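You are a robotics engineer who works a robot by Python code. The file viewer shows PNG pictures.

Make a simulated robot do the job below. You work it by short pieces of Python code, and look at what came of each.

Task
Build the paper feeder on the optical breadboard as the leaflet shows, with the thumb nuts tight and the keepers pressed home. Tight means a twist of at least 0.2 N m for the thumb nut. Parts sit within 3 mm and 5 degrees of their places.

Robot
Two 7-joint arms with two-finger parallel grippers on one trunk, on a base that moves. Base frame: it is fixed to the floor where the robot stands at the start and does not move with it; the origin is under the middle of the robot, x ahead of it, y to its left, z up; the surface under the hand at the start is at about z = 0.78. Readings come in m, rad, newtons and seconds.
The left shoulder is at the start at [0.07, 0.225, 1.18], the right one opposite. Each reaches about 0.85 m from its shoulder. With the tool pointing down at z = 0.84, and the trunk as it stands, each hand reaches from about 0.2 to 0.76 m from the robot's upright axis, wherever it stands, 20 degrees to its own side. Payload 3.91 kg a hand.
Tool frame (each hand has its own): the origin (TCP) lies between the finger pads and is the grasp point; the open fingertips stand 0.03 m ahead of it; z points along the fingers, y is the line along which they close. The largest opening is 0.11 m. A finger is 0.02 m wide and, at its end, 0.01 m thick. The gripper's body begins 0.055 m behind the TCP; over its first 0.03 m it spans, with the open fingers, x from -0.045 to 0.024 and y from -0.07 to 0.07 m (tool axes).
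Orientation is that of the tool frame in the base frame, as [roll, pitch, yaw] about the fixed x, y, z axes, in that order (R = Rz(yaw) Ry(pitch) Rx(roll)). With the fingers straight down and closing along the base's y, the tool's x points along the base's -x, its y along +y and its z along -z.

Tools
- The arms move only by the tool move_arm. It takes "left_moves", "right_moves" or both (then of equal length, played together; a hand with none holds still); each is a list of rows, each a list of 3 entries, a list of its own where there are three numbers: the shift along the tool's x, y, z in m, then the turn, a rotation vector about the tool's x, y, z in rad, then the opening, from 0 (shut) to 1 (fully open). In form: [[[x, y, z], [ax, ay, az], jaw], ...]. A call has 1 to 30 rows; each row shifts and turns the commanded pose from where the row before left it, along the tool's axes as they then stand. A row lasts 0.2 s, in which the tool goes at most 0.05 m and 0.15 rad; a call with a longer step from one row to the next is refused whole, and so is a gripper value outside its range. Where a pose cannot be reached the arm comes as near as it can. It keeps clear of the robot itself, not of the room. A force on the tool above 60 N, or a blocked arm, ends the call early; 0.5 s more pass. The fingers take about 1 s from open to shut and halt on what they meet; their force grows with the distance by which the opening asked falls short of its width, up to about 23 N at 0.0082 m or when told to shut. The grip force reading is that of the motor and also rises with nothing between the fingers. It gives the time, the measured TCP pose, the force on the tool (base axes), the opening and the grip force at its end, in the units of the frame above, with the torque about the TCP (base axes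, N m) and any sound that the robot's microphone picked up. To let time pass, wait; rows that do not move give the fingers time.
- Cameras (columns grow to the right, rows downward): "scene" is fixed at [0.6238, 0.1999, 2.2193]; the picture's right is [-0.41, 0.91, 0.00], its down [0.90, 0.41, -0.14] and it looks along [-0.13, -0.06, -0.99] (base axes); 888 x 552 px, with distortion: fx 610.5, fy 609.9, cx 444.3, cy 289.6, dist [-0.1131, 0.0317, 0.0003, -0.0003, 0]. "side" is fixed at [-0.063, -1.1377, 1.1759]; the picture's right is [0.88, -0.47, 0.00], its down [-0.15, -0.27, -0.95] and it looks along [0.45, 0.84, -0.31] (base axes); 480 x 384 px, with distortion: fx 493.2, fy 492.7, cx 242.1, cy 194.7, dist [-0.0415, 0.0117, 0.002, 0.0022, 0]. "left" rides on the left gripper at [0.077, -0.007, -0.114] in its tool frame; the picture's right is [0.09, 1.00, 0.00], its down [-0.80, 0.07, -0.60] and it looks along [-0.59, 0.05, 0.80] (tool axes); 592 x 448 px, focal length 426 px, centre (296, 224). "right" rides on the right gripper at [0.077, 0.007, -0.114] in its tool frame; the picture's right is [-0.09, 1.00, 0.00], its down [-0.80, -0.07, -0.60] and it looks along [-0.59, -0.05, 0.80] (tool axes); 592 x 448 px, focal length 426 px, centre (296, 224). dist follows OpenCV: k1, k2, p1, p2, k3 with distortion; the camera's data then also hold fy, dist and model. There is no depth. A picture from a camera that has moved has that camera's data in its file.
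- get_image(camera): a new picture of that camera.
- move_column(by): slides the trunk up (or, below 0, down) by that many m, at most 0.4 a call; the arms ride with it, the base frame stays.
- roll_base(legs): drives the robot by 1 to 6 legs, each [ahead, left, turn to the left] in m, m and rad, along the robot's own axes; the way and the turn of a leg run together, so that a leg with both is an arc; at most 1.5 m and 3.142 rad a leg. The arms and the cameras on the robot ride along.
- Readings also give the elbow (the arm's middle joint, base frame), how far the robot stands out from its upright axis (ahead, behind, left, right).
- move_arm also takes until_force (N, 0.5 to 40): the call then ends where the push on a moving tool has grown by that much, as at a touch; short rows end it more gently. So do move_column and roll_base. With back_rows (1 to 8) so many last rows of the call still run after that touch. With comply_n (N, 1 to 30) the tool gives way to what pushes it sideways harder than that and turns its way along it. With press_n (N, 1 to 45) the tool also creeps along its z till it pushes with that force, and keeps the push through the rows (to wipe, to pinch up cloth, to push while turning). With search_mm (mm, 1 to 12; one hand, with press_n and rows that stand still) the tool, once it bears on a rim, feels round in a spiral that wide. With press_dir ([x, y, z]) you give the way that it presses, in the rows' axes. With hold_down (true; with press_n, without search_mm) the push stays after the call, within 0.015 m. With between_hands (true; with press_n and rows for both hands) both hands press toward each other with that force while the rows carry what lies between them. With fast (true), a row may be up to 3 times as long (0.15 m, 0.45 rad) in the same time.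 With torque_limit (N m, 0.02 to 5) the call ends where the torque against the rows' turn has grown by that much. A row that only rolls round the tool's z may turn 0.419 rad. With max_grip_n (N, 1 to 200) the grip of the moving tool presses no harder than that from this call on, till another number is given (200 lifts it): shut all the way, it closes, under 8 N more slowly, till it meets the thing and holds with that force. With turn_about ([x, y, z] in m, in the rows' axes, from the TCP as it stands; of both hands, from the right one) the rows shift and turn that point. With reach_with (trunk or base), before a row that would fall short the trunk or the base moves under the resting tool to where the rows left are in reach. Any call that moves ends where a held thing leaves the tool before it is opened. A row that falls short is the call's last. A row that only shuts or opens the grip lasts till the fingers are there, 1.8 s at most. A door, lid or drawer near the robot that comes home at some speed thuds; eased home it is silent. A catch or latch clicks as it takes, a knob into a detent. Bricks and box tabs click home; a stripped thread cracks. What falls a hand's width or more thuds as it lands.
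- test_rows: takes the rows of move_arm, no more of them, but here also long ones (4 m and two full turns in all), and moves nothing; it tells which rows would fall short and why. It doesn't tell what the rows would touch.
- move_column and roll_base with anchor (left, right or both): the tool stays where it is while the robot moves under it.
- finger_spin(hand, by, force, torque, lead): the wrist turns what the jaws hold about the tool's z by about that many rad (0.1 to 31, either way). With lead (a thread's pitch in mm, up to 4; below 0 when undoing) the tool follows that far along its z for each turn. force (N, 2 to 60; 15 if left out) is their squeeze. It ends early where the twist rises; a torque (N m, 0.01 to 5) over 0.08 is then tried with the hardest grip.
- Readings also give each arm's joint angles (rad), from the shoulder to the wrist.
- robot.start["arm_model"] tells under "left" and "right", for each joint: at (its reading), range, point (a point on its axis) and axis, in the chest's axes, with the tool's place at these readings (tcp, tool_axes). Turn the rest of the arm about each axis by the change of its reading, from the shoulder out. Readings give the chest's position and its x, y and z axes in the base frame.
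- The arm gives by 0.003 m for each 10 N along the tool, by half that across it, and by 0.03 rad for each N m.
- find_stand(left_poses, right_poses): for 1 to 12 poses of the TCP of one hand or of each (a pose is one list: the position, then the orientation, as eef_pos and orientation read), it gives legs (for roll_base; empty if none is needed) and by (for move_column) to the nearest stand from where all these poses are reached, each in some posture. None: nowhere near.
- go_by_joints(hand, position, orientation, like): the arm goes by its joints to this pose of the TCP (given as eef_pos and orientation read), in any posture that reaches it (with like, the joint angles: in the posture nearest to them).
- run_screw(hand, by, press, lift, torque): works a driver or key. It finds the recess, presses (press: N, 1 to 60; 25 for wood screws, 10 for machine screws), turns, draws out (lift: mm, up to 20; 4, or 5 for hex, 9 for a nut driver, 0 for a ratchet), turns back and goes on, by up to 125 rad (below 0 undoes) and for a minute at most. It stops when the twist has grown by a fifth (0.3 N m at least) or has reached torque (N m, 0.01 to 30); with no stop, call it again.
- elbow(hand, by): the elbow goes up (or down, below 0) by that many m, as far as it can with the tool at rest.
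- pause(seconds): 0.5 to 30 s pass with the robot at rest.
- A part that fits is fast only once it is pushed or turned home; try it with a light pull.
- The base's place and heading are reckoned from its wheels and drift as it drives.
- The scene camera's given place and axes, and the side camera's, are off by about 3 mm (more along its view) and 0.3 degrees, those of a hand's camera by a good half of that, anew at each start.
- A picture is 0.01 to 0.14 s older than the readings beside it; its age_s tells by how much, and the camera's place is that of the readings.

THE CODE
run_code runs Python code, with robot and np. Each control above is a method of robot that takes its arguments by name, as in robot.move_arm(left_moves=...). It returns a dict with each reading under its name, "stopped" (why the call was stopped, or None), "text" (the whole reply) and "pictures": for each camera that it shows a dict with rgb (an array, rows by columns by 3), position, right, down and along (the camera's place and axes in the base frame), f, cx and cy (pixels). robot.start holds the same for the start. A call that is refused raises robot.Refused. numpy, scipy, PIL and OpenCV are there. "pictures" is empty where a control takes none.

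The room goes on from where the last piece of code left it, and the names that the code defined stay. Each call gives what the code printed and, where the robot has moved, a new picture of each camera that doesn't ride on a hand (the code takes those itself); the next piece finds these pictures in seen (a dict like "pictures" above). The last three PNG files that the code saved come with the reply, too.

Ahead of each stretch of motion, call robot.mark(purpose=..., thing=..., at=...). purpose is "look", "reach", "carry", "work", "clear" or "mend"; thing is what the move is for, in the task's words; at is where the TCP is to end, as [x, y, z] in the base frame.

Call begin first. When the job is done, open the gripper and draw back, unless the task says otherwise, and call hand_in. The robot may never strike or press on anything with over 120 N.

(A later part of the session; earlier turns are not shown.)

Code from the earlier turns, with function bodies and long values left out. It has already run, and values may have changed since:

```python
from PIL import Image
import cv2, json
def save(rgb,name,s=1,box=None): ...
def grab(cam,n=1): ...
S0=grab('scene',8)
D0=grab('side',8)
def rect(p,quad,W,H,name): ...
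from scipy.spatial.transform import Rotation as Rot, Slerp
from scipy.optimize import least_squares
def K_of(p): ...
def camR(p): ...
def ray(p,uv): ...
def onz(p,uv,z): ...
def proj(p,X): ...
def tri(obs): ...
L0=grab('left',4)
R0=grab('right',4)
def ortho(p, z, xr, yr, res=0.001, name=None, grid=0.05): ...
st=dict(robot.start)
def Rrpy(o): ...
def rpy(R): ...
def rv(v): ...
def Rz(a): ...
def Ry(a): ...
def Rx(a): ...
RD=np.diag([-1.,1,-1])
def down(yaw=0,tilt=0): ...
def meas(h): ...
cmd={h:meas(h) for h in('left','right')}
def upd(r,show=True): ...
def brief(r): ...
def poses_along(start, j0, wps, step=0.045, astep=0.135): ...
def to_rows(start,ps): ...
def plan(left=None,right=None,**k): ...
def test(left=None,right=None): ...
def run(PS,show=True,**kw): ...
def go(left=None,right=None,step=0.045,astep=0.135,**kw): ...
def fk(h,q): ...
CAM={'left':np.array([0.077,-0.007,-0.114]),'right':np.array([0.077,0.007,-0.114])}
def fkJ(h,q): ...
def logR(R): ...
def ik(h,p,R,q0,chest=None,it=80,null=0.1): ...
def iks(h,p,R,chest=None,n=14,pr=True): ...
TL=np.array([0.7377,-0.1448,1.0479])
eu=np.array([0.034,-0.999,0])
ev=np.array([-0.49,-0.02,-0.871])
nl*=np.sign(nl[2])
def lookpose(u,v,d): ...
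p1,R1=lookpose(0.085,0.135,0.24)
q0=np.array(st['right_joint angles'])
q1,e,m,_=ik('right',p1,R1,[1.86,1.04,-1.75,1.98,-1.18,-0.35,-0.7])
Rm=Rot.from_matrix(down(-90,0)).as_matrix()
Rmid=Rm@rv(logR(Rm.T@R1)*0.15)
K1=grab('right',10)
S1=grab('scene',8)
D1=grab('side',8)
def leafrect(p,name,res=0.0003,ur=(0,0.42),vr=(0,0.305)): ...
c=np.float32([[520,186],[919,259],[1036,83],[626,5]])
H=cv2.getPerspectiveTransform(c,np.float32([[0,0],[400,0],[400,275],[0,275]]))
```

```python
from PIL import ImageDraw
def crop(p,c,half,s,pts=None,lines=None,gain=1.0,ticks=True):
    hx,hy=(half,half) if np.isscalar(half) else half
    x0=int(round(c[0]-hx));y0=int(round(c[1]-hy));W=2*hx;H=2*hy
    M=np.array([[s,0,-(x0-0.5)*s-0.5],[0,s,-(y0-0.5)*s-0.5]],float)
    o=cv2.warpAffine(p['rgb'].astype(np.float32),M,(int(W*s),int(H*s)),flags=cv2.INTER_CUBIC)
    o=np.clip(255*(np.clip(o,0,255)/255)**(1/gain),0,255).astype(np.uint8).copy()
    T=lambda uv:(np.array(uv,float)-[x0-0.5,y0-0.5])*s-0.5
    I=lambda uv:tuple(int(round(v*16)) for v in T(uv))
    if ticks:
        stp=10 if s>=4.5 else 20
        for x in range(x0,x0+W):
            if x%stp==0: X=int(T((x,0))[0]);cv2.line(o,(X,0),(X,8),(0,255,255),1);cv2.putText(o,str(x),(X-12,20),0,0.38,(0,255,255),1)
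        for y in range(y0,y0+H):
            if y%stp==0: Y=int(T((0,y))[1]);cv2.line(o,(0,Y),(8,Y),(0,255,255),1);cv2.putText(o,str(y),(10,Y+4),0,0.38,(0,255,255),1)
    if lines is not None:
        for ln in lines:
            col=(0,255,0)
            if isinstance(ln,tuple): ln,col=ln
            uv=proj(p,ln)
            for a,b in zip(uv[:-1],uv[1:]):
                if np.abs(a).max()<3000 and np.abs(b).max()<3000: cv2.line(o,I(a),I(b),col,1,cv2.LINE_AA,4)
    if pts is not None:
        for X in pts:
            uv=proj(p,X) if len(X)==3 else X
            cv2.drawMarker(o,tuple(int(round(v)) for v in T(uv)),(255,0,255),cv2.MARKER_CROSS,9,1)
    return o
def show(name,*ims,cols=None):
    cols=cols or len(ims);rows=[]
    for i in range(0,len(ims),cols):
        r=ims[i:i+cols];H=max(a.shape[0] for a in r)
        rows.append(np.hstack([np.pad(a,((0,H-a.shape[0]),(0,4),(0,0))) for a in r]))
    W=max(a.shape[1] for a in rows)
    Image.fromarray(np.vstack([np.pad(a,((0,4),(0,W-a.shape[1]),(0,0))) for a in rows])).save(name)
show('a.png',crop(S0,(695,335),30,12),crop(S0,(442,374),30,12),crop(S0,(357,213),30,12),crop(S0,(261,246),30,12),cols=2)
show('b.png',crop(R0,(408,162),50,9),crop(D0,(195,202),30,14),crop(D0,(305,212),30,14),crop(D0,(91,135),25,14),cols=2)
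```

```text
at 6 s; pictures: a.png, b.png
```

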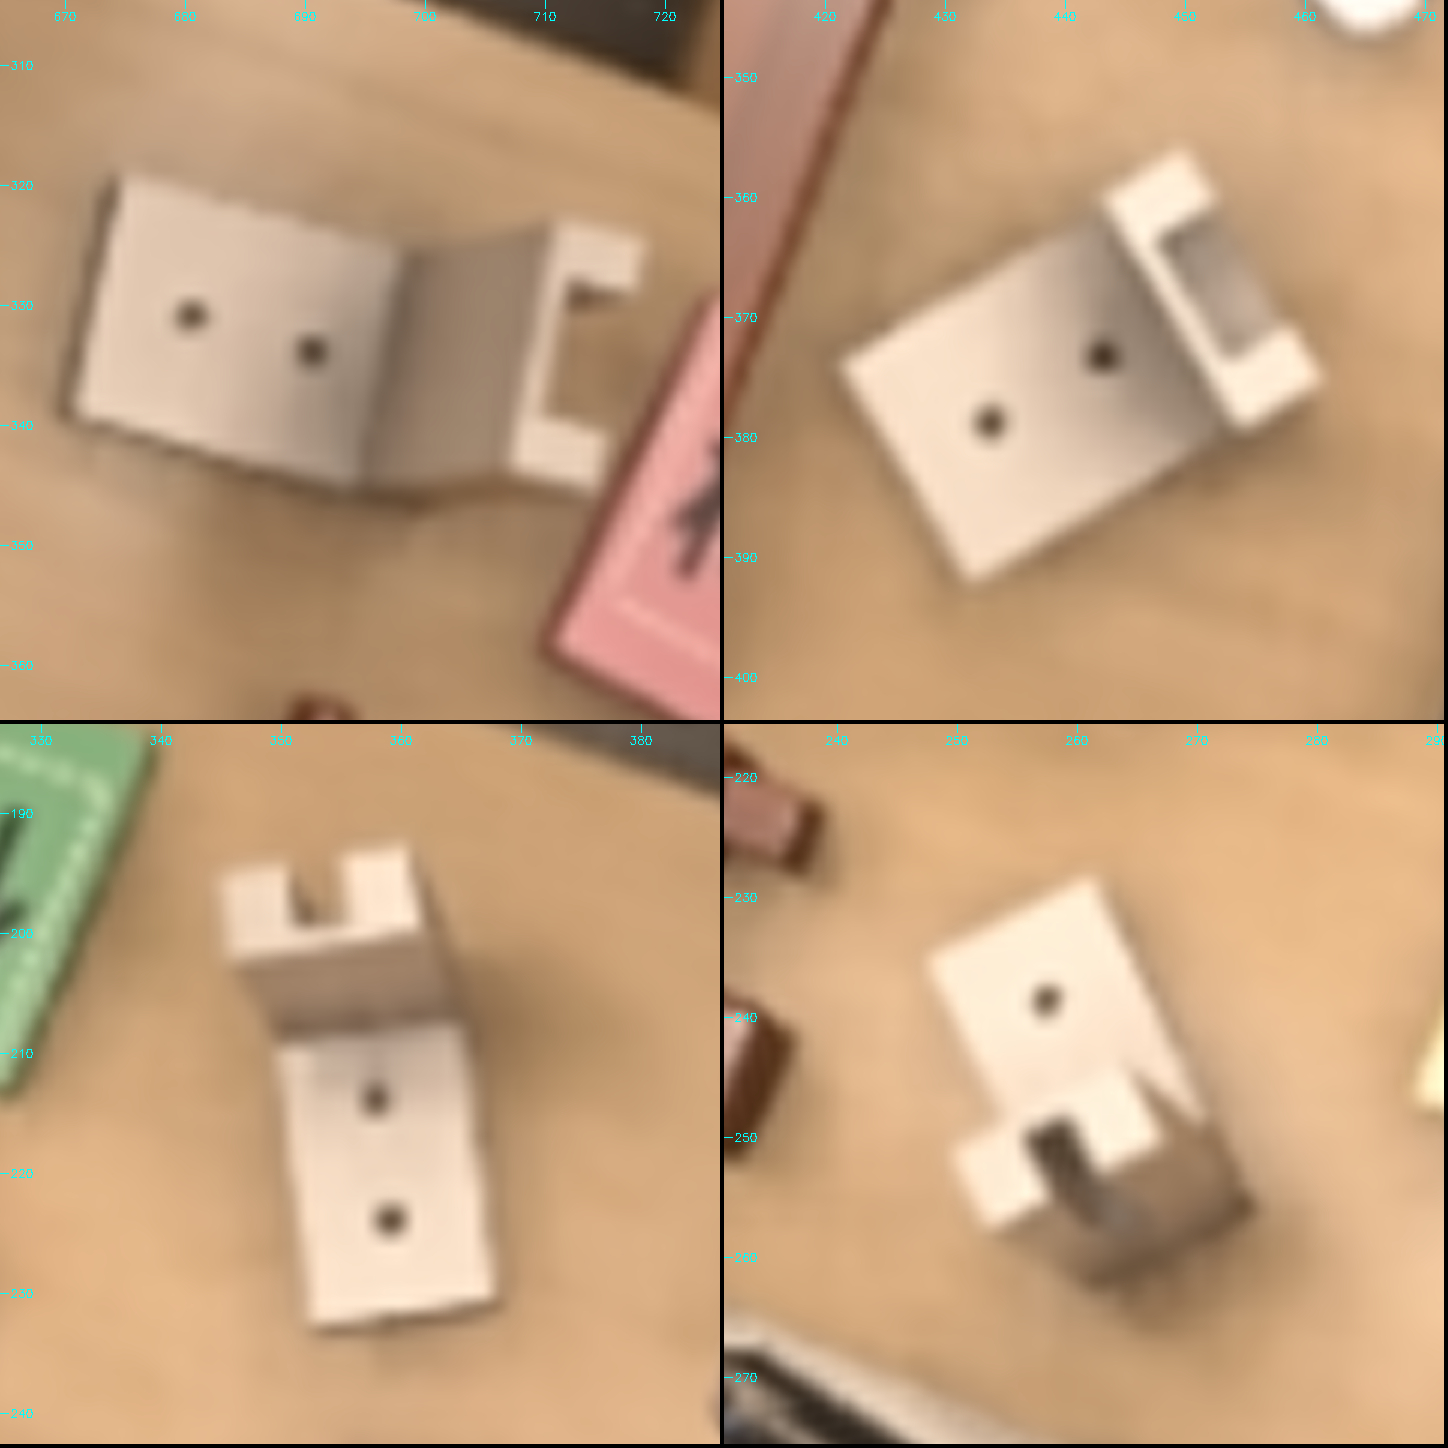

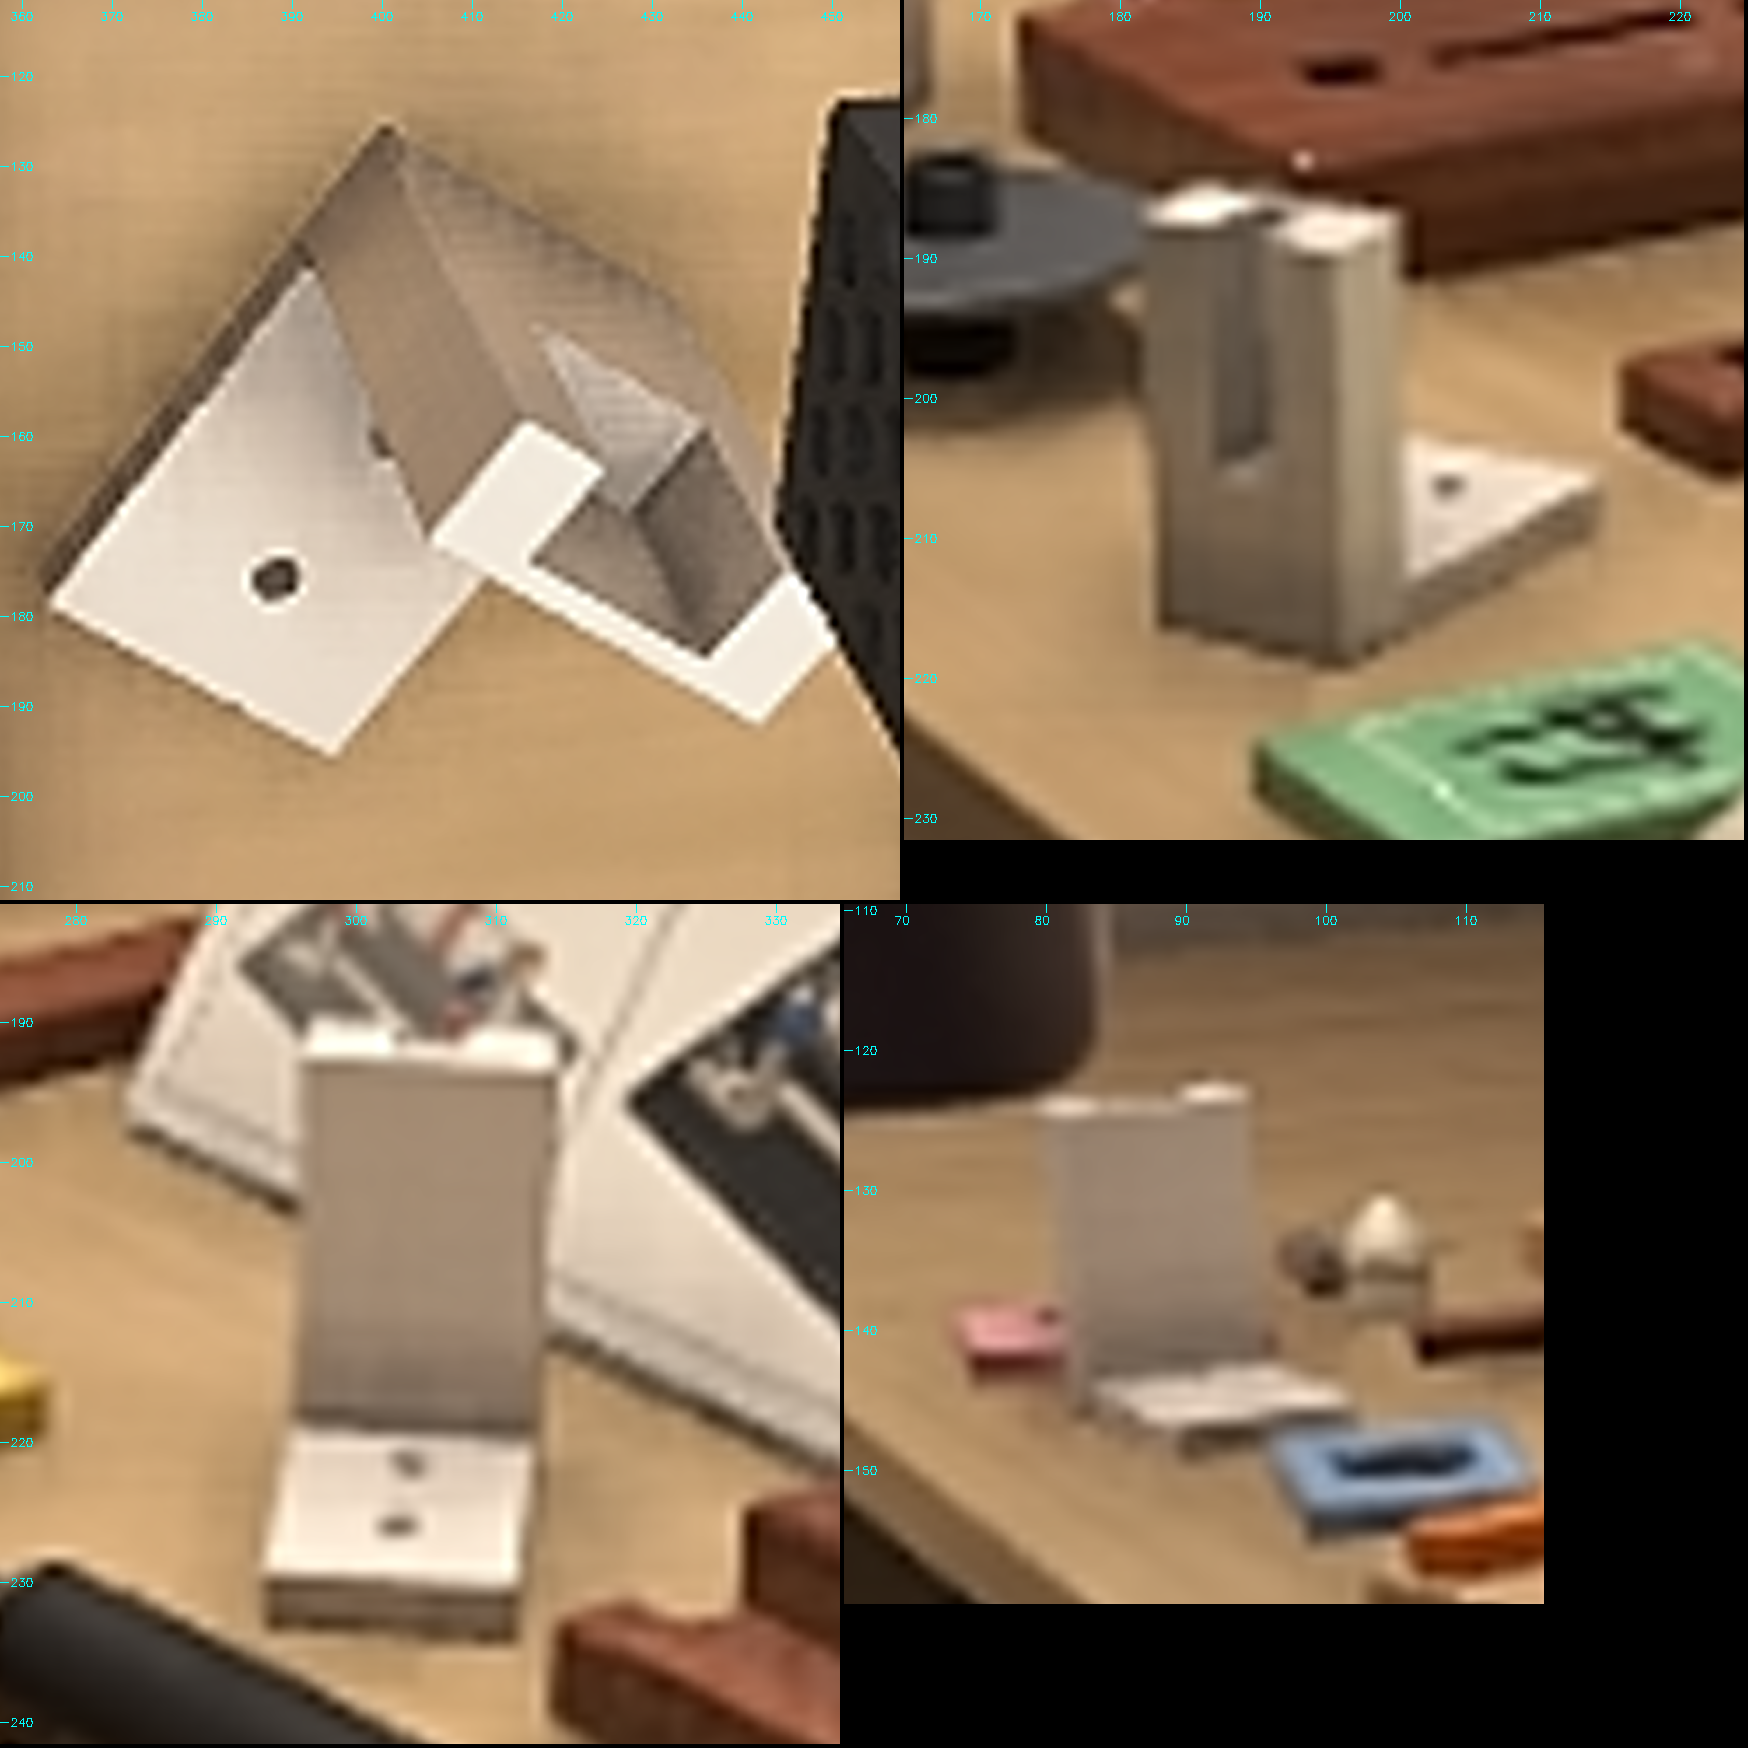

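```python
def proj(p,X):
    X=np.array(X,float);one=X.ndim==1;X=np.atleast_2d(X)
    c=(X-np.array(p['position']))@(p['R'] if 'R' in p else camR(p)).T
    x=c[:,0]/c[:,2];y=c[:,1]/c[:,2]
    if 'dist' in p:
        k1,k2,p1_,p2_,k3=p['dist'];r2=x*x+y*y;g=1+k1*r2+k2*r2*r2+k3*r2**3
        x,y=x*g+2*p1_*x*y+p2_*(r2+2*x*x),y*g+p1_*(r2+2*y*y)+2*p2_*x*y
    uv=np.c_[p['f']*x+p['cx'],p.get('fy',p['f'])*y+p['cy']]
    return uv[0] if one else uv
def corr(p,d):
    R=p['R'] if 'R' in p else camR(p);q=dict(p);Rn=rv(d[3:6])@R
    q['position']=np.array(p['position'])+R.T@d[:3];q['R']=Rn;q['right'],q['down'],q['along']=Rn
    return q
# board frame: origin at centre of hole grid top, X ahead, Y left
def bpts(B,loc):
    loc=np.atleast_2d(np.array(loc,float));return loc@Rz(B[3]).T+B[:3]
GRID=np.array([[(i-5)*0.025,(j-7.5)*0.025,0] for i in range(11) for j in range(16)])
STUDIDX=[i*16+j for i in(2,7) for j in(1,2,13,14)]
def find_holes(p,B,rad=0.004,thr=0.55,res=0.0002,mask=None):
    g=p['rgb'].astype(np.float32).mean(2);out=[]
    n=int((0.006+rad)/res);u=np.arange(-n,n+1)*res;U,V=np.meshgrid(u,u)
    m=int(0.006/res);t=np.arange(-m,m+1)*res;rr=np.hypot(*np.meshgrid(t,t))
    for k,G in enumerate(GRID):
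        if k in STUDIDX: continue
        X=bpts(B,G)[0];c=proj(p,X)
        if (X-p['position'])@p['along']<0.03 or not(8<c[0]<g.shape[1]-8 and 8<c[1]<g.shape[0]-8): continue
        if mask is not None and not mask(c): continue
        pix=np.linalg.norm(X-p['position'])/p['f']
        T=np.exp(-0.5*((rr-0.0032)/np.hypot(0.0003,0.6*pix))**2).astype(np.float32)
        uv=proj(p,np.c_[X[0]+U.ravel(),X[1]+V.ravel(),np.full(U.size,X[2])]).reshape(U.shape+(2,)).astype(np.float32)
        o=cv2.remap(g,uv[...,0],uv[...,1],cv2.INTER_CUBIC)
        s=cv2.matchTemplate(o,T,cv2.TM_CCOEFF_NORMED);i,j=np.unravel_index(s.argmax(),s.shape)
        if s[i,j]<thr or i in(0,s.shape[0]-1) or j in(0,s.shape[1]-1): continue
        di=0.5*(s[i-1,j]-s[i+1,j])/(s[i-1,j]-2*s[i,j]+s[i+1,j]);dj=0.5*(s[i,j-1]-s[i,j+1])/(s[i,j-1]-2*s[i,j]+s[i,j+1])
        out.append((k,proj(p,X+[(j+dj-(n-m))*res,(i+di-(n-m))*res,0])))
    return out
B0=np.array([0.5625,0.484,0.7927,0.041])
HS={}
for nm,p in(('S0',S0),('L0',L0),('R0',R0)):
    HS[nm]=find_holes(p,B0,rad=0.008,thr=0.5)
    e=np.array([onz(p,uv,B0[2])-bpts(B0,GRID[k])[0] for k,uv in HS[nm]]);print(nm,len(e),np.median(e,0)*1e3,e.std(0)*1e3)
show('a.png',crop(L0,(340,200),(190,90),4,pts=[uv for k,uv in HS['L0']]),crop(R0,(535,110),(60,110),4,pts=[uv for k,uv in HS['R0']]),crop(S0,(565,405),(110,95),4,pts=[uv for k,uv in HS['S0']]),cols=2)
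```

```text
S0 168 [ 1.3735 -2.743   0.    ] [0.4705 0.6426 0.    ]
L0 117 [-0.45   -0.2215  0.    ] [0.9564 1.27   0.    ]
R0 27 [-0.531 -1.156  0.   ] [0.7424 0.653  0.    ]
at 6 s; pictures: none, as the robot has not moved
```

```python
def cuv(c,half,s,xy,off=(0,0)):
    hx,hy=(half,half) if np.isscalar(half) else half
    x0=int(round(c[0]-hx));y0=int(round(c[1]-hy))
    return (np.array(xy,float)-off+0.5)/s+[x0-0.5,y0-0.5]
def bk(d,name):
    e,u,t,W,f,H,S,dp,h=d
    if name=='stud':return [0,0,f]
    if name=='pin':return [-0.025,0,f]
    s=1 if name[-1]=='+' else -1;n=name[:-1]
    return {'ft':[e,s*W/2,f],'fb':[e,s*W/2,0],'kn':[-u,s*W/2,f],'to':[-u,s*W/2,H],'ti':[-u-t,s*W/2,H],'bi':[-u-t,s*W/2,0],
            'si':[-u-t,s*S/2,H],'sb':[-u-t+dp,s*S/2,H],'fi':[-u-t,s*S/2,h],'fl':[-u-t+dp,s*S/2,h]}[n]
def bk_lines(d):
    N=lambda *a:np.array([bk(d,x) for x in a])
    th=np.linspace(0,2*np.pi,17);circ=np.c_[np.cos(th),np.sin(th),0*th]*0.0033
    return [N('kn+','ft+','ft-','kn-','kn+','to+','to-','kn-'),N('to+','ti+','si+','sb+','sb-','si-','ti-','to-'),N('ft+','fb+','bi+','ti+'),N('ft-','fb-','bi-','ti-'),N('fb+','fb-'),N('si+','fi+','fi-','si-'),circ+bk(d,'stud'),circ+bk(d,'pin')]
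# image handedness: scene picture seen from above; + is to the left of the foot direction
oA=lambda xy:cuv((695,335),30,12,xy);oB=lambda xy:cuv((442,374),30,12,xy,(724,0));oC=lambda xy:cuv((357,213),30,12,xy,(0,724));oD=lambda xy:cuv((261,246),30,12,xy,(724,724))
rB=lambda xy:cuv((408,162),50,9,xy);dC=lambda xy:cuv((195,202),30,14,xy,(904,0));dD=lambda xy:cuv((305,212),30,14,xy,(0,904));dA=lambda xy:cuv((91,135),25,14,xy,(844,904))
OB=[('A','S0',n,oA(xy)) for n,xy in dict([('stud',(191,315)),('pin',(311,351)),('ft-',(121,172)),('ft+',(74,413)),('to-',(555,218)),('to+',(506,470)),('ti-',(648,240))]).items()]
OB+=[('B','S0',n,oB(xy)) for n,xy in dict([('stud',(990,422)),('pin',(1102,357)),('ft-',(838,366)),('ft+',(971,585)),('to-',(1101,197)),('to+',(1243,432)),('ti-',(1183,146)),('ti+',(1326,381))]).items()]
OB+=[('B','R0',n,rB(xy)) for n,xy in dict([('stud',(276,579)),('ft-',(50,603)),('ft+',(332,756)),('to-',(429,541)),('to+',(761,724)),('ti-',(526,420)),('si-',(606,468)),('sb-',(527,564)),('sb+',(709,659)),('si+',(790,570)),('kn-',(310,268)),('bi-',(386,124)),('fb-',(40,581)),('fi+',(702,427)),('fl+',(637,514))]).items()]
OB+=[('C','S0',n,oC(xy)) for n,xy in dict([('stud',(390,1220)),('pin',(375,1099)),('ft-',(310,1326)),('ft+',(497,1299)),('to-',(229,962)),('to+',(421,930)),('ti-',(218,875)),('ti+',(408,845)),('si-',(286,864)),('si+',(340,855))]).items()]
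OB+=[('C','D0',n,dC(xy)) for n,xy in dict([('stud',(1448,485)),('ft-',(1600,484)),('fb-',(1600,525)),('bi-',(1343,668)),('bi+',(1158,627)),('ti-',(1333,254)),('ti+',(1143,215)),('to-',(1403,216)),('fi+',(1215,490))]).items()]
OB+=[('D','S0',n,oD(xy)) for n,xy in dict([('stud',(1046,999)),('ft+',(928,960)),('ft-',(1094,874)),('to+',(949,1151)),('to-',(1124,1064)),('ti+',(990,1231)),('ti-',(1163,1142))]).items()]
OB+=[('D','D0',n,dD(xy)) for n,xy in dict([('stud',(397,1525)),('pin',(406,1465)),('ft-',(263,1574)),('ft+',(518,1583)),('fb+',(517,1642)),('fb-',(263,1631)),('to-',(301,1059)),('to+',(560,1069))]).items()]
OB+=[('A','D0',n,dA(xy)) for n,xy in dict([('to-',(1052,1113)),('to+',(1252,1100))]).items()]
IM={'S0':('scene',S0),'D0':('side',D0),'L0':('left',L0),'R0':('right',R0)}
for k in IM: IM[k][1]['R']=camR(IM[k][1])
names=['scene','side','left','right']
def unpack(x):
    return dict(zip(names,x[:24].reshape(4,6))),x[24:28],x[28],dict(zip('ABCD',x[29:41].reshape(4,3))),x[41:50],x[50:59]
sig={'scene':[.003,.003,.005,.005,.005,.005],'side':[.003,.003,.005,.005,.005,.005],'left':[.0017]*3+[.003]*3,'right':[.0017]*3+[.003]*3}
d1=np.array([.0225,.0375,.018,.048,.008,.08,.023,.012,.05]);d2=np.array([.0225,.0375,.018,.038,.008,.075,.01,.012,.035])
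def resid(x):
    C,B,zt,PB,dw,dn=unpack(x);cam={k:corr(IM[k][1],C[IM[k][0]]) for k in IM};r=[C[n]/sig[n] for n in names]
    for k,h in HS.items(): r.append(((proj(cam[k],bpts(B,GRID[[i for i,_ in h]]))-np.array([u for _,u in h]))/0.4).ravel())
    for o,k,n,uv in OB:
        r.append((proj(cam[k],bpts(np.r_[PB[o][:2],zt,PB[o][2]],bk(dw if o in'AB' else dn,n))[0])-uv)/0.4)
    r+=[(dw-d1)/0.01,(dn-d2)/0.01,[(B[2]-zt-0.0125)/0.001]]
    return np.concatenate(r)
x0=np.r_[np.zeros(24),B0,0.78,[0.295,0.67,-1.4],[0.638,0.18,-0.6],[0.375,-0.14,0.55],[0.51,-0.35,-2.2],d1,d2]
s=least_squares(resid,x0,loss='soft_l1',x_scale=0.001);CC,BB,ZT,PB,dW,dN=unpack(s.x)
print(CC,BB,ZT,PB,dW,dN,sep='\n');print(np.sqrt(np.mean(s.fun**2)))
for o,k,n,uv in OB:
    e=proj(corr(IM[k][1],CC[IM[k][0]]),bpts(np.r_[PB[o][:2],ZT,PB[o][2]],bk(dW if o in'AB' else dN,n))[0])-uv
    if np.abs(e).max()>0.8:print(o,k,n,e)
```

```text
{'scene': array([ 0.0022, -0.0005,  0.0003, -0.003 ,  0.0002, -0.002 ]), 'side': array([-0.0005, -0.0004,  0.0054,  0.0012, -0.0002,  0.0023]), 'left': array([-0.0031,  0.0003, -0.0004,  0.0011,  0.0007,  0.0023]), 'right': array([ 0.0006, -0.0002,  0.0004, -0.0002,  0.001 , -0.0009])}
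[0.5597 0.4797 0.7982 0.0417]
0.7832386745838802
{'A': array([ 0.2912,  0.6685, -1.4153]), 'B': array([ 0.6334,  0.1791, -0.6098]), 'C': array([ 0.3715, -0.1377,  0.5727]), 'D': array([ 0.5056, -0.3479, -2.2359])}
[0.0192 0.0398 0.0178 0.0498 0.0068 0.08   0.0269 0.0138 0.0451]
[0.0192 0.0394 0.0179 0.0374 0.0093 0.0696 0.0109 0.012  0.0259]
0.6095902980554376
at 6 s; pictures: none, as the robot has not moved
```

```python
def chest_at(x,y,dz=0): return [x,y,1.18+dz]
def bgrip(P,d,z,dz=0.02,da=0.0):  # TCP for a stand with pose P=(x,y,footdir)
    return bpts(np.r_[P[:2],z,P[2]],[-0.049+da,0,d[5]-dz])[0]
def stud(i,j,B=None): return bpts(BB if B is None else B,GRID[i*16+j])[0]
by=np.degrees(BB[3])
PL={'FL':np.r_[stud(7,14)[:2],BB[3]+np.pi/2],'FR':np.r_[stud(7,1)[:2],BB[3]-np.pi/2],'NL':np.r_[stud(2,14)[:2],BB[3]+np.pi/2],'NR':np.r_[stud(2,1)[:2],BB[3]-np.pi/2]}
def chk(nm,h,p,yaw,ch,tilt=0,R=None):
    print(nm,h,np.round(p,3),'yaw %.0f'%yaw,ch);iks(h,p,down(yaw,tilt) if R is None else R,ch,n=10)
c0=chest_at(0,0);c1=chest_at(0.1,0.33)
gA=bgrip(PB['A'],dW,ZT)
chk('A','left',gA,99,c0);chk('A','left',gA,-81,c0);chk('A','left',gA,99,c1)
chk('D','right',bgrip(PB['D'],dN,ZT),52,c0)
chk('B','left',bgrip(PB['B'],dW,ZT),145,c1)
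chk('FL','left',bgrip(PL['FL'],dW,BB[2]),by-90,c1);chk('FR','left',bgrip(PL['FR'],dW,BB[2]),by+90,c1)
chk('NR','right',bgrip(PL['NR'],dN,BB[2]),by+90,c1);chk('C','right',bgrip(PB['C'],dN,ZT),213,c1);chk('NL','right',bgrip(PL['NL'],dN,BB[2]),by-90,c1)
chk('NL','right',bgrip(PL['NL'],dN,BB[2]),by-90,chest_at(0.1,0.4))
```

```text
A left [0.284 0.717 0.843] yaw 99 [0, 0, 1.18]
   q [ 1.85  0.79  2.09  1.09  0.99  0.5  -1.82] margin 0.47 elbow [0.26 0.45 1.23]
   q [-0.76  2.16 -0.76  1.25  0.04  0.74 -2.54] margin 0.40 elbow [0.18 0.48 1.29]
   q [-0.18  1.67 -0.33  1.02 -1.17  0.34  2.81] margin 0.19 elbow [0.09 0.52 1.2 ]
   q [ 0.25  0.58  1.    1.24  0.28 -1.87  0.36] margin 0.14 elbow [0.14 0.4  0.95]
A left [0.284 0.717 0.843] yaw -81 [0, 0, 1.18]
   q [-0.43  1.9  -0.51  1.17 -0.74  0.62  0.02] margin 0.66 elbow [0.12 0.51 1.25]
   q [2.08 0.85 2.21 1.19 0.65 0.65 1.05] margin 0.35 elbow [0.24 0.46 1.26]
   q [ 1.03  1.58 -1.36  0.96 -1.3   0.19 -0.44] margin 0.16 elbow [0.08 0.52 1.18]
   q [ 0.37  0.56  1.25  1.19 -0.63 -1.89 -2.1 ] margin 0.12 elbow [0.16 0.4  0.96]
A left [0.284 0.717 0.843] yaw 99 [0.1, 0.33, 1.18]
   q [ 1.98  0.    2.17  2.49  0.88 -0.17 -2.14] margin 0.03 elbow [0.45 0.57 1.29]
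   q [-0.67 -0.01  0.52  2.49  0.78 -2.01  0.57] margin 0.00 elbow [-0.    0.56  0.93]
D right [ 0.536 -0.309  0.833] yaw 52 [0, 0, 1.18]
   q [ 1.69  0.78 -2.06  1.39 -1.19  0.15  1.28] margin 0.27 elbow [ 0.29 -0.43  1.2 ]
   q [ 0.38  0.13  0.06  1.54  0.26 -1.95 -1.25] margin 0.06 elbow [ 0.2  -0.27  0.91]
B left [0.593 0.207 0.843] yaw 145 [0.1, 0.33, 1.18]
   q [ 1.66 -0.32 -2.06  0.95 -1.19  0.36 -0.87] margin 0.08 elbow [0.45 0.44 1.2 ]
   q [ 0.65 -0.38 -0.81  1.08  0.85 -1.88  2.55] margin 0.02 elbow [0.34 0.43 0.97]
FL left [0.605 0.595 0.858] yaw -88 [0.1, 0.33, 1.18]
   q [ 1.8   0.79 -2.1   1.61 -1.2   0.15  0.84] margin 0.27 elbow [0.39 0.75 1.22]
   q [-1.1   2.5   0.64  1.66 -0.91  0.32  1.  ] margin 0.05 elbow [0.4  0.72 1.28]
   q [ 2.08 -0.37  2.57  1.69  0.74  0.39  1.94] margin 0.00 elbow [0.42 0.45 1.3 ]
FR left [0.614 0.368 0.858] yaw 92 [0.1, 0.33, 1.18]
   q [ 1.79  0.17 -2.11  1.41 -1.1   0.29 -1.85] margin 0.36 elbow [0.46 0.59 1.24]
   q [ 0.47 -0.07 -0.53  1.53  0.42 -2.01  1.73] margin 0.00 elbow [0.32 0.52 0.92]
NR right [0.489 0.363 0.848] yaw 92 [0.1, 0.33, 1.18]
   q [ 1.79  0.05 -2.03  1.73 -1.09  0.15  1.62] margin 0.37 elbow [0.46 0.11 1.24]
C right [ 0.33  -0.164  0.833] yaw 213 [0.1, 0.33, 1.18]
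   q [ 1.93  0.18  2.08  2.12  0.9   0.03 -1.22] margin 0.39 elbow [0.44 0.03 1.27]
NL right [0.48  0.59  0.848] yaw -88 [0.1, 0.33, 1.18]
NL right [0.48  0.59  0.848] yaw -88 [0.1, 0.4, 1.18]
   q [ 0.45 -0.4  -1.02  1.31  0.55 -1.94  2.07] margin 0.00 elbow [0.29 0.31 0.94]
at 6 s; pictures: none, as the robot has not moved
```

```python
qn=np.array([1.8,0.4,-2.1,1.6,-1.15,0.2,0.])
def reachmap(dz,z=0.84):
    print('dz',dz,' rows x, cols y (right arm, base frame)');ys=np.arange(0.35,-0.86,-0.05);print('     '+' '.join('%4d'%round(y*100) for y in ys))
    for x in np.arange(0.7,0.14,-0.05):
        row=[]
        for y in ys:
            a=np.degrees(np.arctan2(y+0.225,x-0.07));best=-1
            for q0_ in (qn,np.array([0.2,1.9,-0.7,1.7,-0.9,0.3,0.])):
                q,e,m,pts=ik('right',[x,y,z],down(137+a),q0_,chest_at(0,0,dz),it=40)
                if e<0.002 and pts[3][2]>1.05: best=max(best,m)
                if best>0.15:break
            row.append('%4d'%round(best*100) if best>=0 else '   .')
        print('%.2f '%x+' '.join(row))
reachmap(0);reachmap(0.07)
```

```text
dz 0  rows x, cols y (right arm, base frame)
       35   30   25   20   15   10    5    0   -5  -10  -15  -20  -25  -30  -35  -40  -45  -50  -55  -60  -65  -70  -75  -80  -85
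0.70    .    .    .    .    .    .    .    .    .    9   28   32   33   30    9    .    .    .    .    .    .    .    .    .    .
0.65    .    .    .    .    .    .    .   14   24   31   24   30   29   27   29   37   36   14    .    .    .    .    .    .    .
0.60    .    .    .    .    .    .    9   19   29   30   30   30   29   28   27   26   26   34   36    .    .    .    .    .    .
0.55    .    .    .    .    .    .   20   31   33   33   32   31   30   28   27   26   25   24   25   36   23    .    .    .    .
0.50    .    .    .    .    .   16   31   34   35   34   33   31   29   27   25   24   23   22   22   22   34   25    .    .    .
0.45    .    .    .    .    5   21   35   36   36   35   33   30   27   25   22   20   19   19   19   20   21   34    .    .    .
0.40    .    .    .    .    9   24   37   38   37   35   32   29   25   21   18   16   15   15   15   16   18   21   32    .    .
0.35    .    .    .    .   10   24   38   39   38   35   31   26   22   17   15   14   20   48   49   48   15   17   26    .    .
0.30    .    .    .    .    8   21   36   39   33   24   18   15   16   14   13   15   18   19   20   19   17   15   18    .    .
0.25    .    .    .    .    3   16   30   33   21   11    4    1    1    5   11   21   28   30   30   29   25   20   17   22    .
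0.20    .    .    .    .    .    9   22   23   10    .    .    .    .    .    .    9   22   36   41   39   35   30   22   22    5
0.15    .    .    .    .    .    0   11   17    3    .    .    .    .    .    .    1   14   29   34   39   44   38   31   24   18
dz 0.07  rows x, cols y (right arm, base frame)
       35   30   25   20   15   10    5    0   -5  -10  -15  -20  -25  -30  -35  -40  -45  -50  -55  -60  -65  -70  -75  -80  -85
0.70    .    .    .    .    .    .    .    .    .    .    .    .    .    .    .    .    .    .    .    .    .    .    .    .    .
0.65    .    .    .    .    .    .    .    6   22   32   40   39   38   39   39   36    9    .    .    .    .    .    .    .    .
0.60    .    .    .    .    .    .    9   21   30   32   33   33   33   33   33   34   32   38   15    .    .    .    .    .    .
0.55    .    .    .    .    .    4   14   31   33   35   35   35   35   34   34   34   34   34   30   35    .    .    .    .    .
0.50    .    .    .    .    .   10   29   34   36   36   36   35   35   34   34   34   34   34   34   37   36    .    .    .    .
0.45    .    .    .    .    3   19   33   36   37   37   36   35   34   34   34   34   34   34   35   35   37   35    .    .    .
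0.40    .    .    .    .    9   23   34   37   37   37   35   34   33   33   33   34   34   35   35   36   36   42   26    .    .
0.35    .    .    .    .   10   24   35   37   37   36   34   33   32   33   34   35   36   37   38   38   38   38   23    .    .
0.30    .    .    .    .    9   22   34   37   37   35   33   31   31   33   37   39   41   42   42   42   41   41   44   28    .
0.25    .    .    .    .    5   18   31   35   36   28   21   18   18   20   26   34   45   48   47   46   45   45   46   30    .
0.20    .    .    .    .    0   12   24   33   27   18   12    8    8    9   15   24   36   49   54   51   49   48   51   45    .
0.15    .    .    .    .    .    4   15   27   21   11    4    0    .    1    7   17   29   42   48   51   53   50   45   54    .
at 6 s; pictures: none, as the robot has not moved
```

```python
def cal(p,cam):
    p=dict(p);p['R']=camR(p);return corr(p,CC[cam])
Sc=cal(S1,'scene');Dc=cal(D1,'side')
print('side table edge',onz(Sc,(770,330),ZT),onz(Sc,(816,165),ZT))
for z in(0.0,0.15,0.3): print('shelf edge',z,onz(Sc,(722,310),z),onz(Sc,(768,145),z))
print('leg foot',onz(Dc,(95,314),0),onz(Dc,(185,288),0),'shelf',tri([(Sc,(722,310)),(Dc,(85,257))]))
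print('front edge',onz(Sc,(200,125),ZT),onz(Sc,(740,319),ZT))
for dz in(0,0.06):
    c1=chest_at(0.015,0.53,dz)
    chk('A','left',gA,99,c1);chk('A','left',gA,-81,c1)
    chk('FL','left',bgrip(PL['FL'],dW,BB[2]),by-90,c1);chk('B','right',bgrip(PB['B'],dW,ZT),145,c1);chk('FR','right',bgrip(PL['FR'],dW,BB[2]),by+90,c1)
    chk('C','right',bgrip(PB['C'],dN,ZT),213,c1);chk('NL','right',bgrip(PL['NL'],dN,BB[2]),by-90,c1)
```

```text
side table edge [0.1951 0.8767 0.7832] [-0.2578  0.8507  0.7832]
shelf edge 0.0 [-0.0313  1.0454  0.    ] [-0.729  0.995  0.   ]
shelf edge 0.15 [0.0129 0.9884 0.15  ] [-0.6377  0.9413  0.15  ]
shelf edge 0.3 [0.0571 0.9313 0.3   ] [-0.5463  0.8877  0.3   ]
leg foot [0.2642 0.8433 0.    ] [0.7057 0.8774 0.    ] shelf (array([0.1609, 0.8803, 0.3152]), [0.1008, 0.1008])
front edge [ 0.3022 -0.6262  0.7832] [0.2013 0.7971 0.7832]
A left [0.284 0.717 0.843] yaw 99 [0.015, 0.53, 1.18]
   q [ 1.74  0.95 -2.11  2.46 -1.23 -0.24 -1.54] margin 0.06 elbow [0.27 0.99 1.2 ]
   q [-1.05  2.42  0.63  2.48 -0.91 -0.17 -1.48] margin 0.04 elbow [0.29 0.94 1.28]
   q [-0.37  0.5  -0.44  2.49  0.66 -2.    1.73] margin 0.01 elbow [0.   0.89 0.93]
A left [0.284 0.717 0.843] yaw -81 [0.015, 0.53, 1.18]
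   q [ 1.73  0.95 -2.1   2.46 -1.23 -0.24  1.6 ] margin 0.06 elbow [0.27 0.99 1.2 ]
   q [-1.05  2.42  0.63  2.48 -0.91 -0.17  1.66] margin 0.04 elbow [0.29 0.94 1.28]
   q [-0.45  0.36 -0.32  2.49  0.42 -1.98 -1.35] margin 0.02 elbow [-0.02  0.85  0.92]
FL left [0.605 0.595 0.858] yaw -88 [0.015, 0.53, 1.18]
   q [ 1.71  0.08 -2.13  1.01 -1.16  0.41  1.01] margin 0.30 elbow [0.38 0.76 1.21]
   q [ 0.64 -0.16 -0.3   1.23  0.2  -1.89 -1.38] margin 0.12 elbow [0.27 0.7  0.96]
B right [0.593 0.207 0.843] yaw 145 [0.015, 0.53, 1.18]
   q [ 1.69  0.66 -2.09  1.15 -1.2   0.27 -0.44] margin 0.27 elbow [0.33 0.13 1.2 ]
   q [ 1.78 -0.23  2.27  1.21  1.02  0.42  1.16] margin 0.17 elbow [0.37 0.36 1.23]
   q [ 0.59  0.01  0.38  1.31 -0.59 -1.93 -2.29] margin 0.08 elbow [0.27 0.29 0.94]
FR right [0.614 0.368 0.858] yaw 92 [0.015, 0.53, 1.18]
   q [ 1.72  0.28 -2.14  1.07 -1.17  0.37  0.78] margin 0.29 elbow [0.37 0.23 1.21]
   q [ 0.62 -0.04 -0.19  1.28  0.25 -1.91 -1.67] margin 0.09 elbow [0.27 0.32 0.95]
C right [ 0.33  -0.164  0.833] yaw 213 [0.015, 0.53, 1.18]
   q [-0.59  1.98 -0.42  1.24 -0.61  0.62 -2.11] margin 0.56 elbow [0.16 0.02 1.26]
   q [ 1.83  0.69  2.12  1.15  0.97  0.46 -0.93] margin 0.45 elbow [0.3  0.1  1.23]
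   q [ 0.75  1.54 -1.03  1.02 -1.32  0.12 -2.66] margin 0.15 elbow [0.11 0.   1.17]
   q [ 0.25  0.54  0.87  1.27  0.44 -1.88  1.16] margin 0.13 elbow [0.16 0.13 0.94]
NL right [0.48  0.59  0.848] yaw -88 [0.015, 0.53, 1.18]
   q [ 1.75 -0.08 -2.06  1.35 -1.12  0.28 -1.73] margin 0.32 elbow [0.38 0.34 1.22]
   q [ 0.47 -0.18 -0.76  1.47  0.5  -1.98  1.82] margin 0.02 elbow [0.23 0.37 0.93]
A left [0.284 0.717 0.843] yaw 99 [0.015, 0.53, 1.24]
   q [ 1.42  0.96 -2.01  2.31 -1.19 -0.44 -1.69] margin 0.20 elbow [0.27 0.99 1.2 ]
   q [-0.51  0.33 -0.35  2.36  0.51 -1.79  1.69] margin 0.16 elbow [-0.04  0.85  0.98]
A left [0.284 0.717 0.843] yaw -81 [0.015, 0.53, 1.24]
   q [ 1.41  0.96 -2.    2.31 -1.2  -0.44  1.45] margin 0.20 elbow [0.27 0.99 1.2 ]
   q [-0.55  0.26 -0.28  2.36  0.36 -1.78 -1.39] margin 0.15 elbow [-0.05  0.83  0.98]
FL left [0.605 0.595 0.858] yaw -88 [0.015, 0.53, 1.24]
   q [ 1.53  0.05 -2.04  0.86 -1.18  0.27  0.91] margin 0.29 elbow [0.38 0.75 1.22]
   q [ 0.62 -0.16 -0.36  1.09  0.48 -1.74 -1.62] margin 0.24 elbow [0.27 0.7  1.01]
   q [ 0.59 -0.18 -0.17  1.12 -0.28 -1.74 -1.02] margin 0.23 elbow [0.26 0.7  1.01]
B right [0.593 0.207 0.843] yaw 145 [0.015, 0.53, 1.24]
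   q [ 1.5   0.63 -1.97  1.03 -1.16  0.18 -0.51] margin 0.30 elbow [0.33 0.14 1.22]
   q [ 0.57  0.07  0.37  1.14 -0.82 -1.77 -2.07] margin 0.24 elbow [0.26 0.27 1.  ]
   q [ 0.62  0.14 -0.13  1.05  1.1  -1.78  2.69] margin 0.23 elbow [0.27 0.26 1.01]
   q [ 1.6  -0.22  2.19  1.08  1.03  0.31  1.25] margin 0.18 elbow [0.38 0.35 1.24]
FR right [0.614 0.368 0.858] yaw 92 [0.015, 0.53, 1.24]
   q [ 1.55  0.26 -2.04  0.94 -1.17  0.25  0.69] margin 0.30 elbow [0.38 0.24 1.22]
   q [ 0.58 -0.05 -0.17  1.18  0.25 -1.77 -1.68] margin 0.24 elbow [0.26 0.32 1.  ]
C right [ 0.33  -0.164  0.833] yaw 213 [0.015, 0.53, 1.24]
   q [ 1.53  0.7   2.16  0.97  1.07  0.28 -0.76] margin 0.40 elbow [0.3  0.1  1.22]
   q [ 1.13  1.46 -1.65  0.96 -1.1   0.25 -2.59] margin 0.36 elbow [0.13 0.01 1.21]
   q [ 0.33  0.57  1.19  1.   -1.01 -1.7   2.32] margin 0.31 elbow [0.17 0.12 1.01]
   q [ 0.29  0.51  0.85  1.1   0.67 -1.71  0.94] margin 0.29 elbow [0.17 0.14 1.  ]
NL right [0.48  0.59  0.848] yaw -88 [0.015, 0.53, 1.24]
   q [ 1.56 -0.09 -2.03  1.23 -1.14  0.14 -1.83] margin 0.31 elbow [0.38 0.35 1.23]
   q [ 0.39 -0.2  -0.74  1.37  0.5  -1.82  1.79] margin 0.18 elbow [0.21 0.38 0.98]
at 6 s; pictures: none, as the robot has not moved
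```

```python
def sync(*hs):
    for h in hs or('left','right'): cmd[h]=meas(h)
def go(left=None,right=None,step=0.045,astep=0.135,keep=False,**kw):
    if not keep: sync()
    return run(plan(left,right,step=step,astep=astep),**kw)
def mark(purpose,thing,at): robot.mark(purpose=purpose,thing=thing,at=[round(float(x),4) for x in at])
sync()
R2=Rz(np.radians(-24))@Ry(-np.radians(66))@Rz(np.pi)@RD
p2=np.array([0.43,-0.265,1.10])-R2@CAM['right'];print(p2)
test(right=[(p2,R2,1),([0.55,-0.32,1.0],down(145),0.75)])
mark('look','leaflet',p2)
go(right=[(p2,R2,1)])
K2=grab('right',8); save(K2['rgb'],'k2.png',3,(0,0,592,280))
```

```text
[ 0.4994 -0.2882  0.9833]
right hand would fall short: row 4, 5 (row 4: joint 6 at its end (1 is at the shoulder); short by 0.003 m and 0.052 rad; another posture of the arm reaches the last pose; with reach_with the robot looks for a place from which the rows are in reach)
t=8.0 stopped=None
  left [0.3021 0.4132 1.1307] err mm [-0.4 -0.2  0.4] deg [0.   0.   0.07] F [0.3, -0.9, 0.1] M [0.0, -0.03, -0.01] w 0.1102 gf 0.1 q [ 0.42  2.36 -0.12  2.14 -1.46  0.8   1.96]
  right [ 0.4974 -0.2866  0.9837] err mm [-2.   1.6  0.4] deg [ 0.13  0.32 -0.21] F [0.3, -1.1, 0.5] M [0.04, 0.0, 0.0] w 0.1099 gf 0.1 q [ 1.07  1.28 -1.66  2.34  0.74 -1.42 -2.05]
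  > right joints allow a turn about the tool's z of: [5.585, -2.618]
at 8 s; pictures: scene, side, k2.png
```

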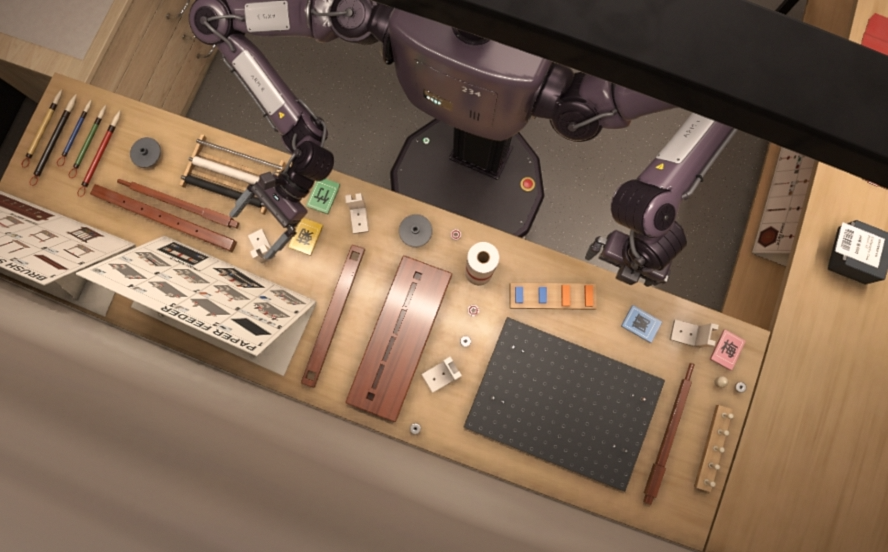

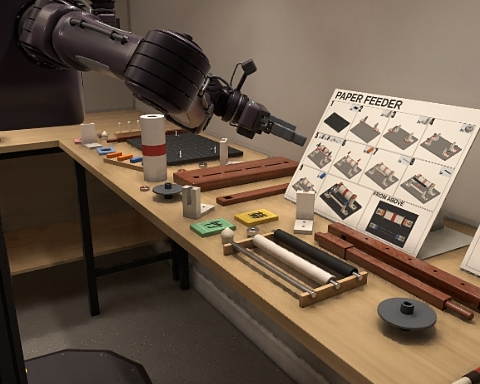

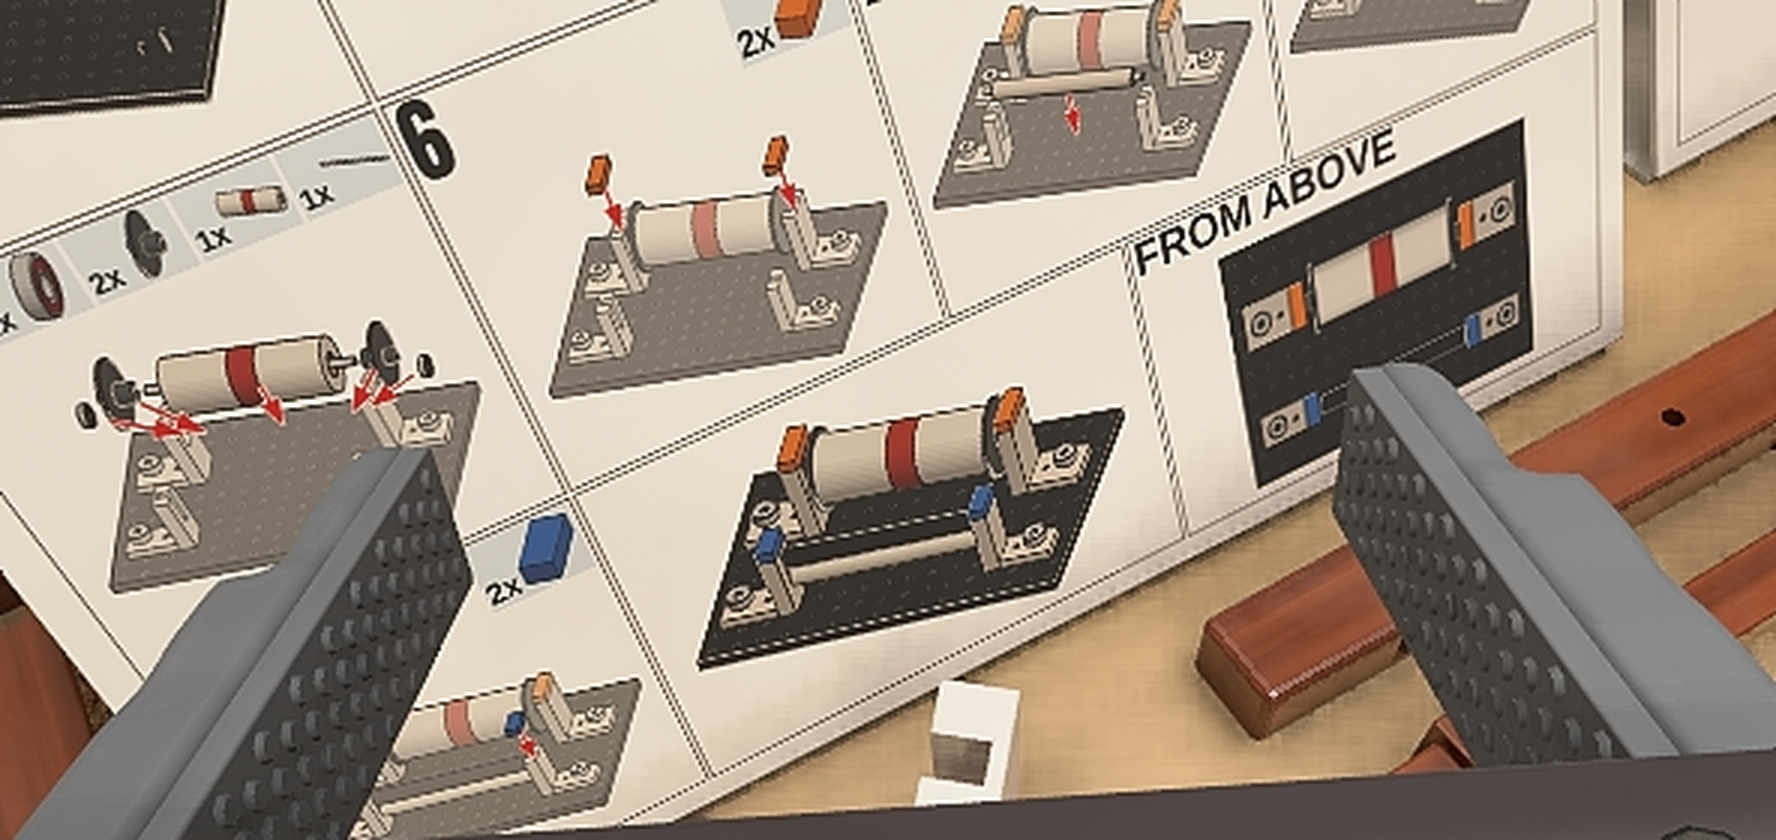

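```python
show('a.png',crop(K2,(303,172),(80,55),10,ticks=False))
show('b.png',crop(K2,(458,100),(60,65),10,ticks=False),crop(K2,(230,70),(50,45),8,ticks=False))
```

```text
at 8 s; pictures: a.png
```

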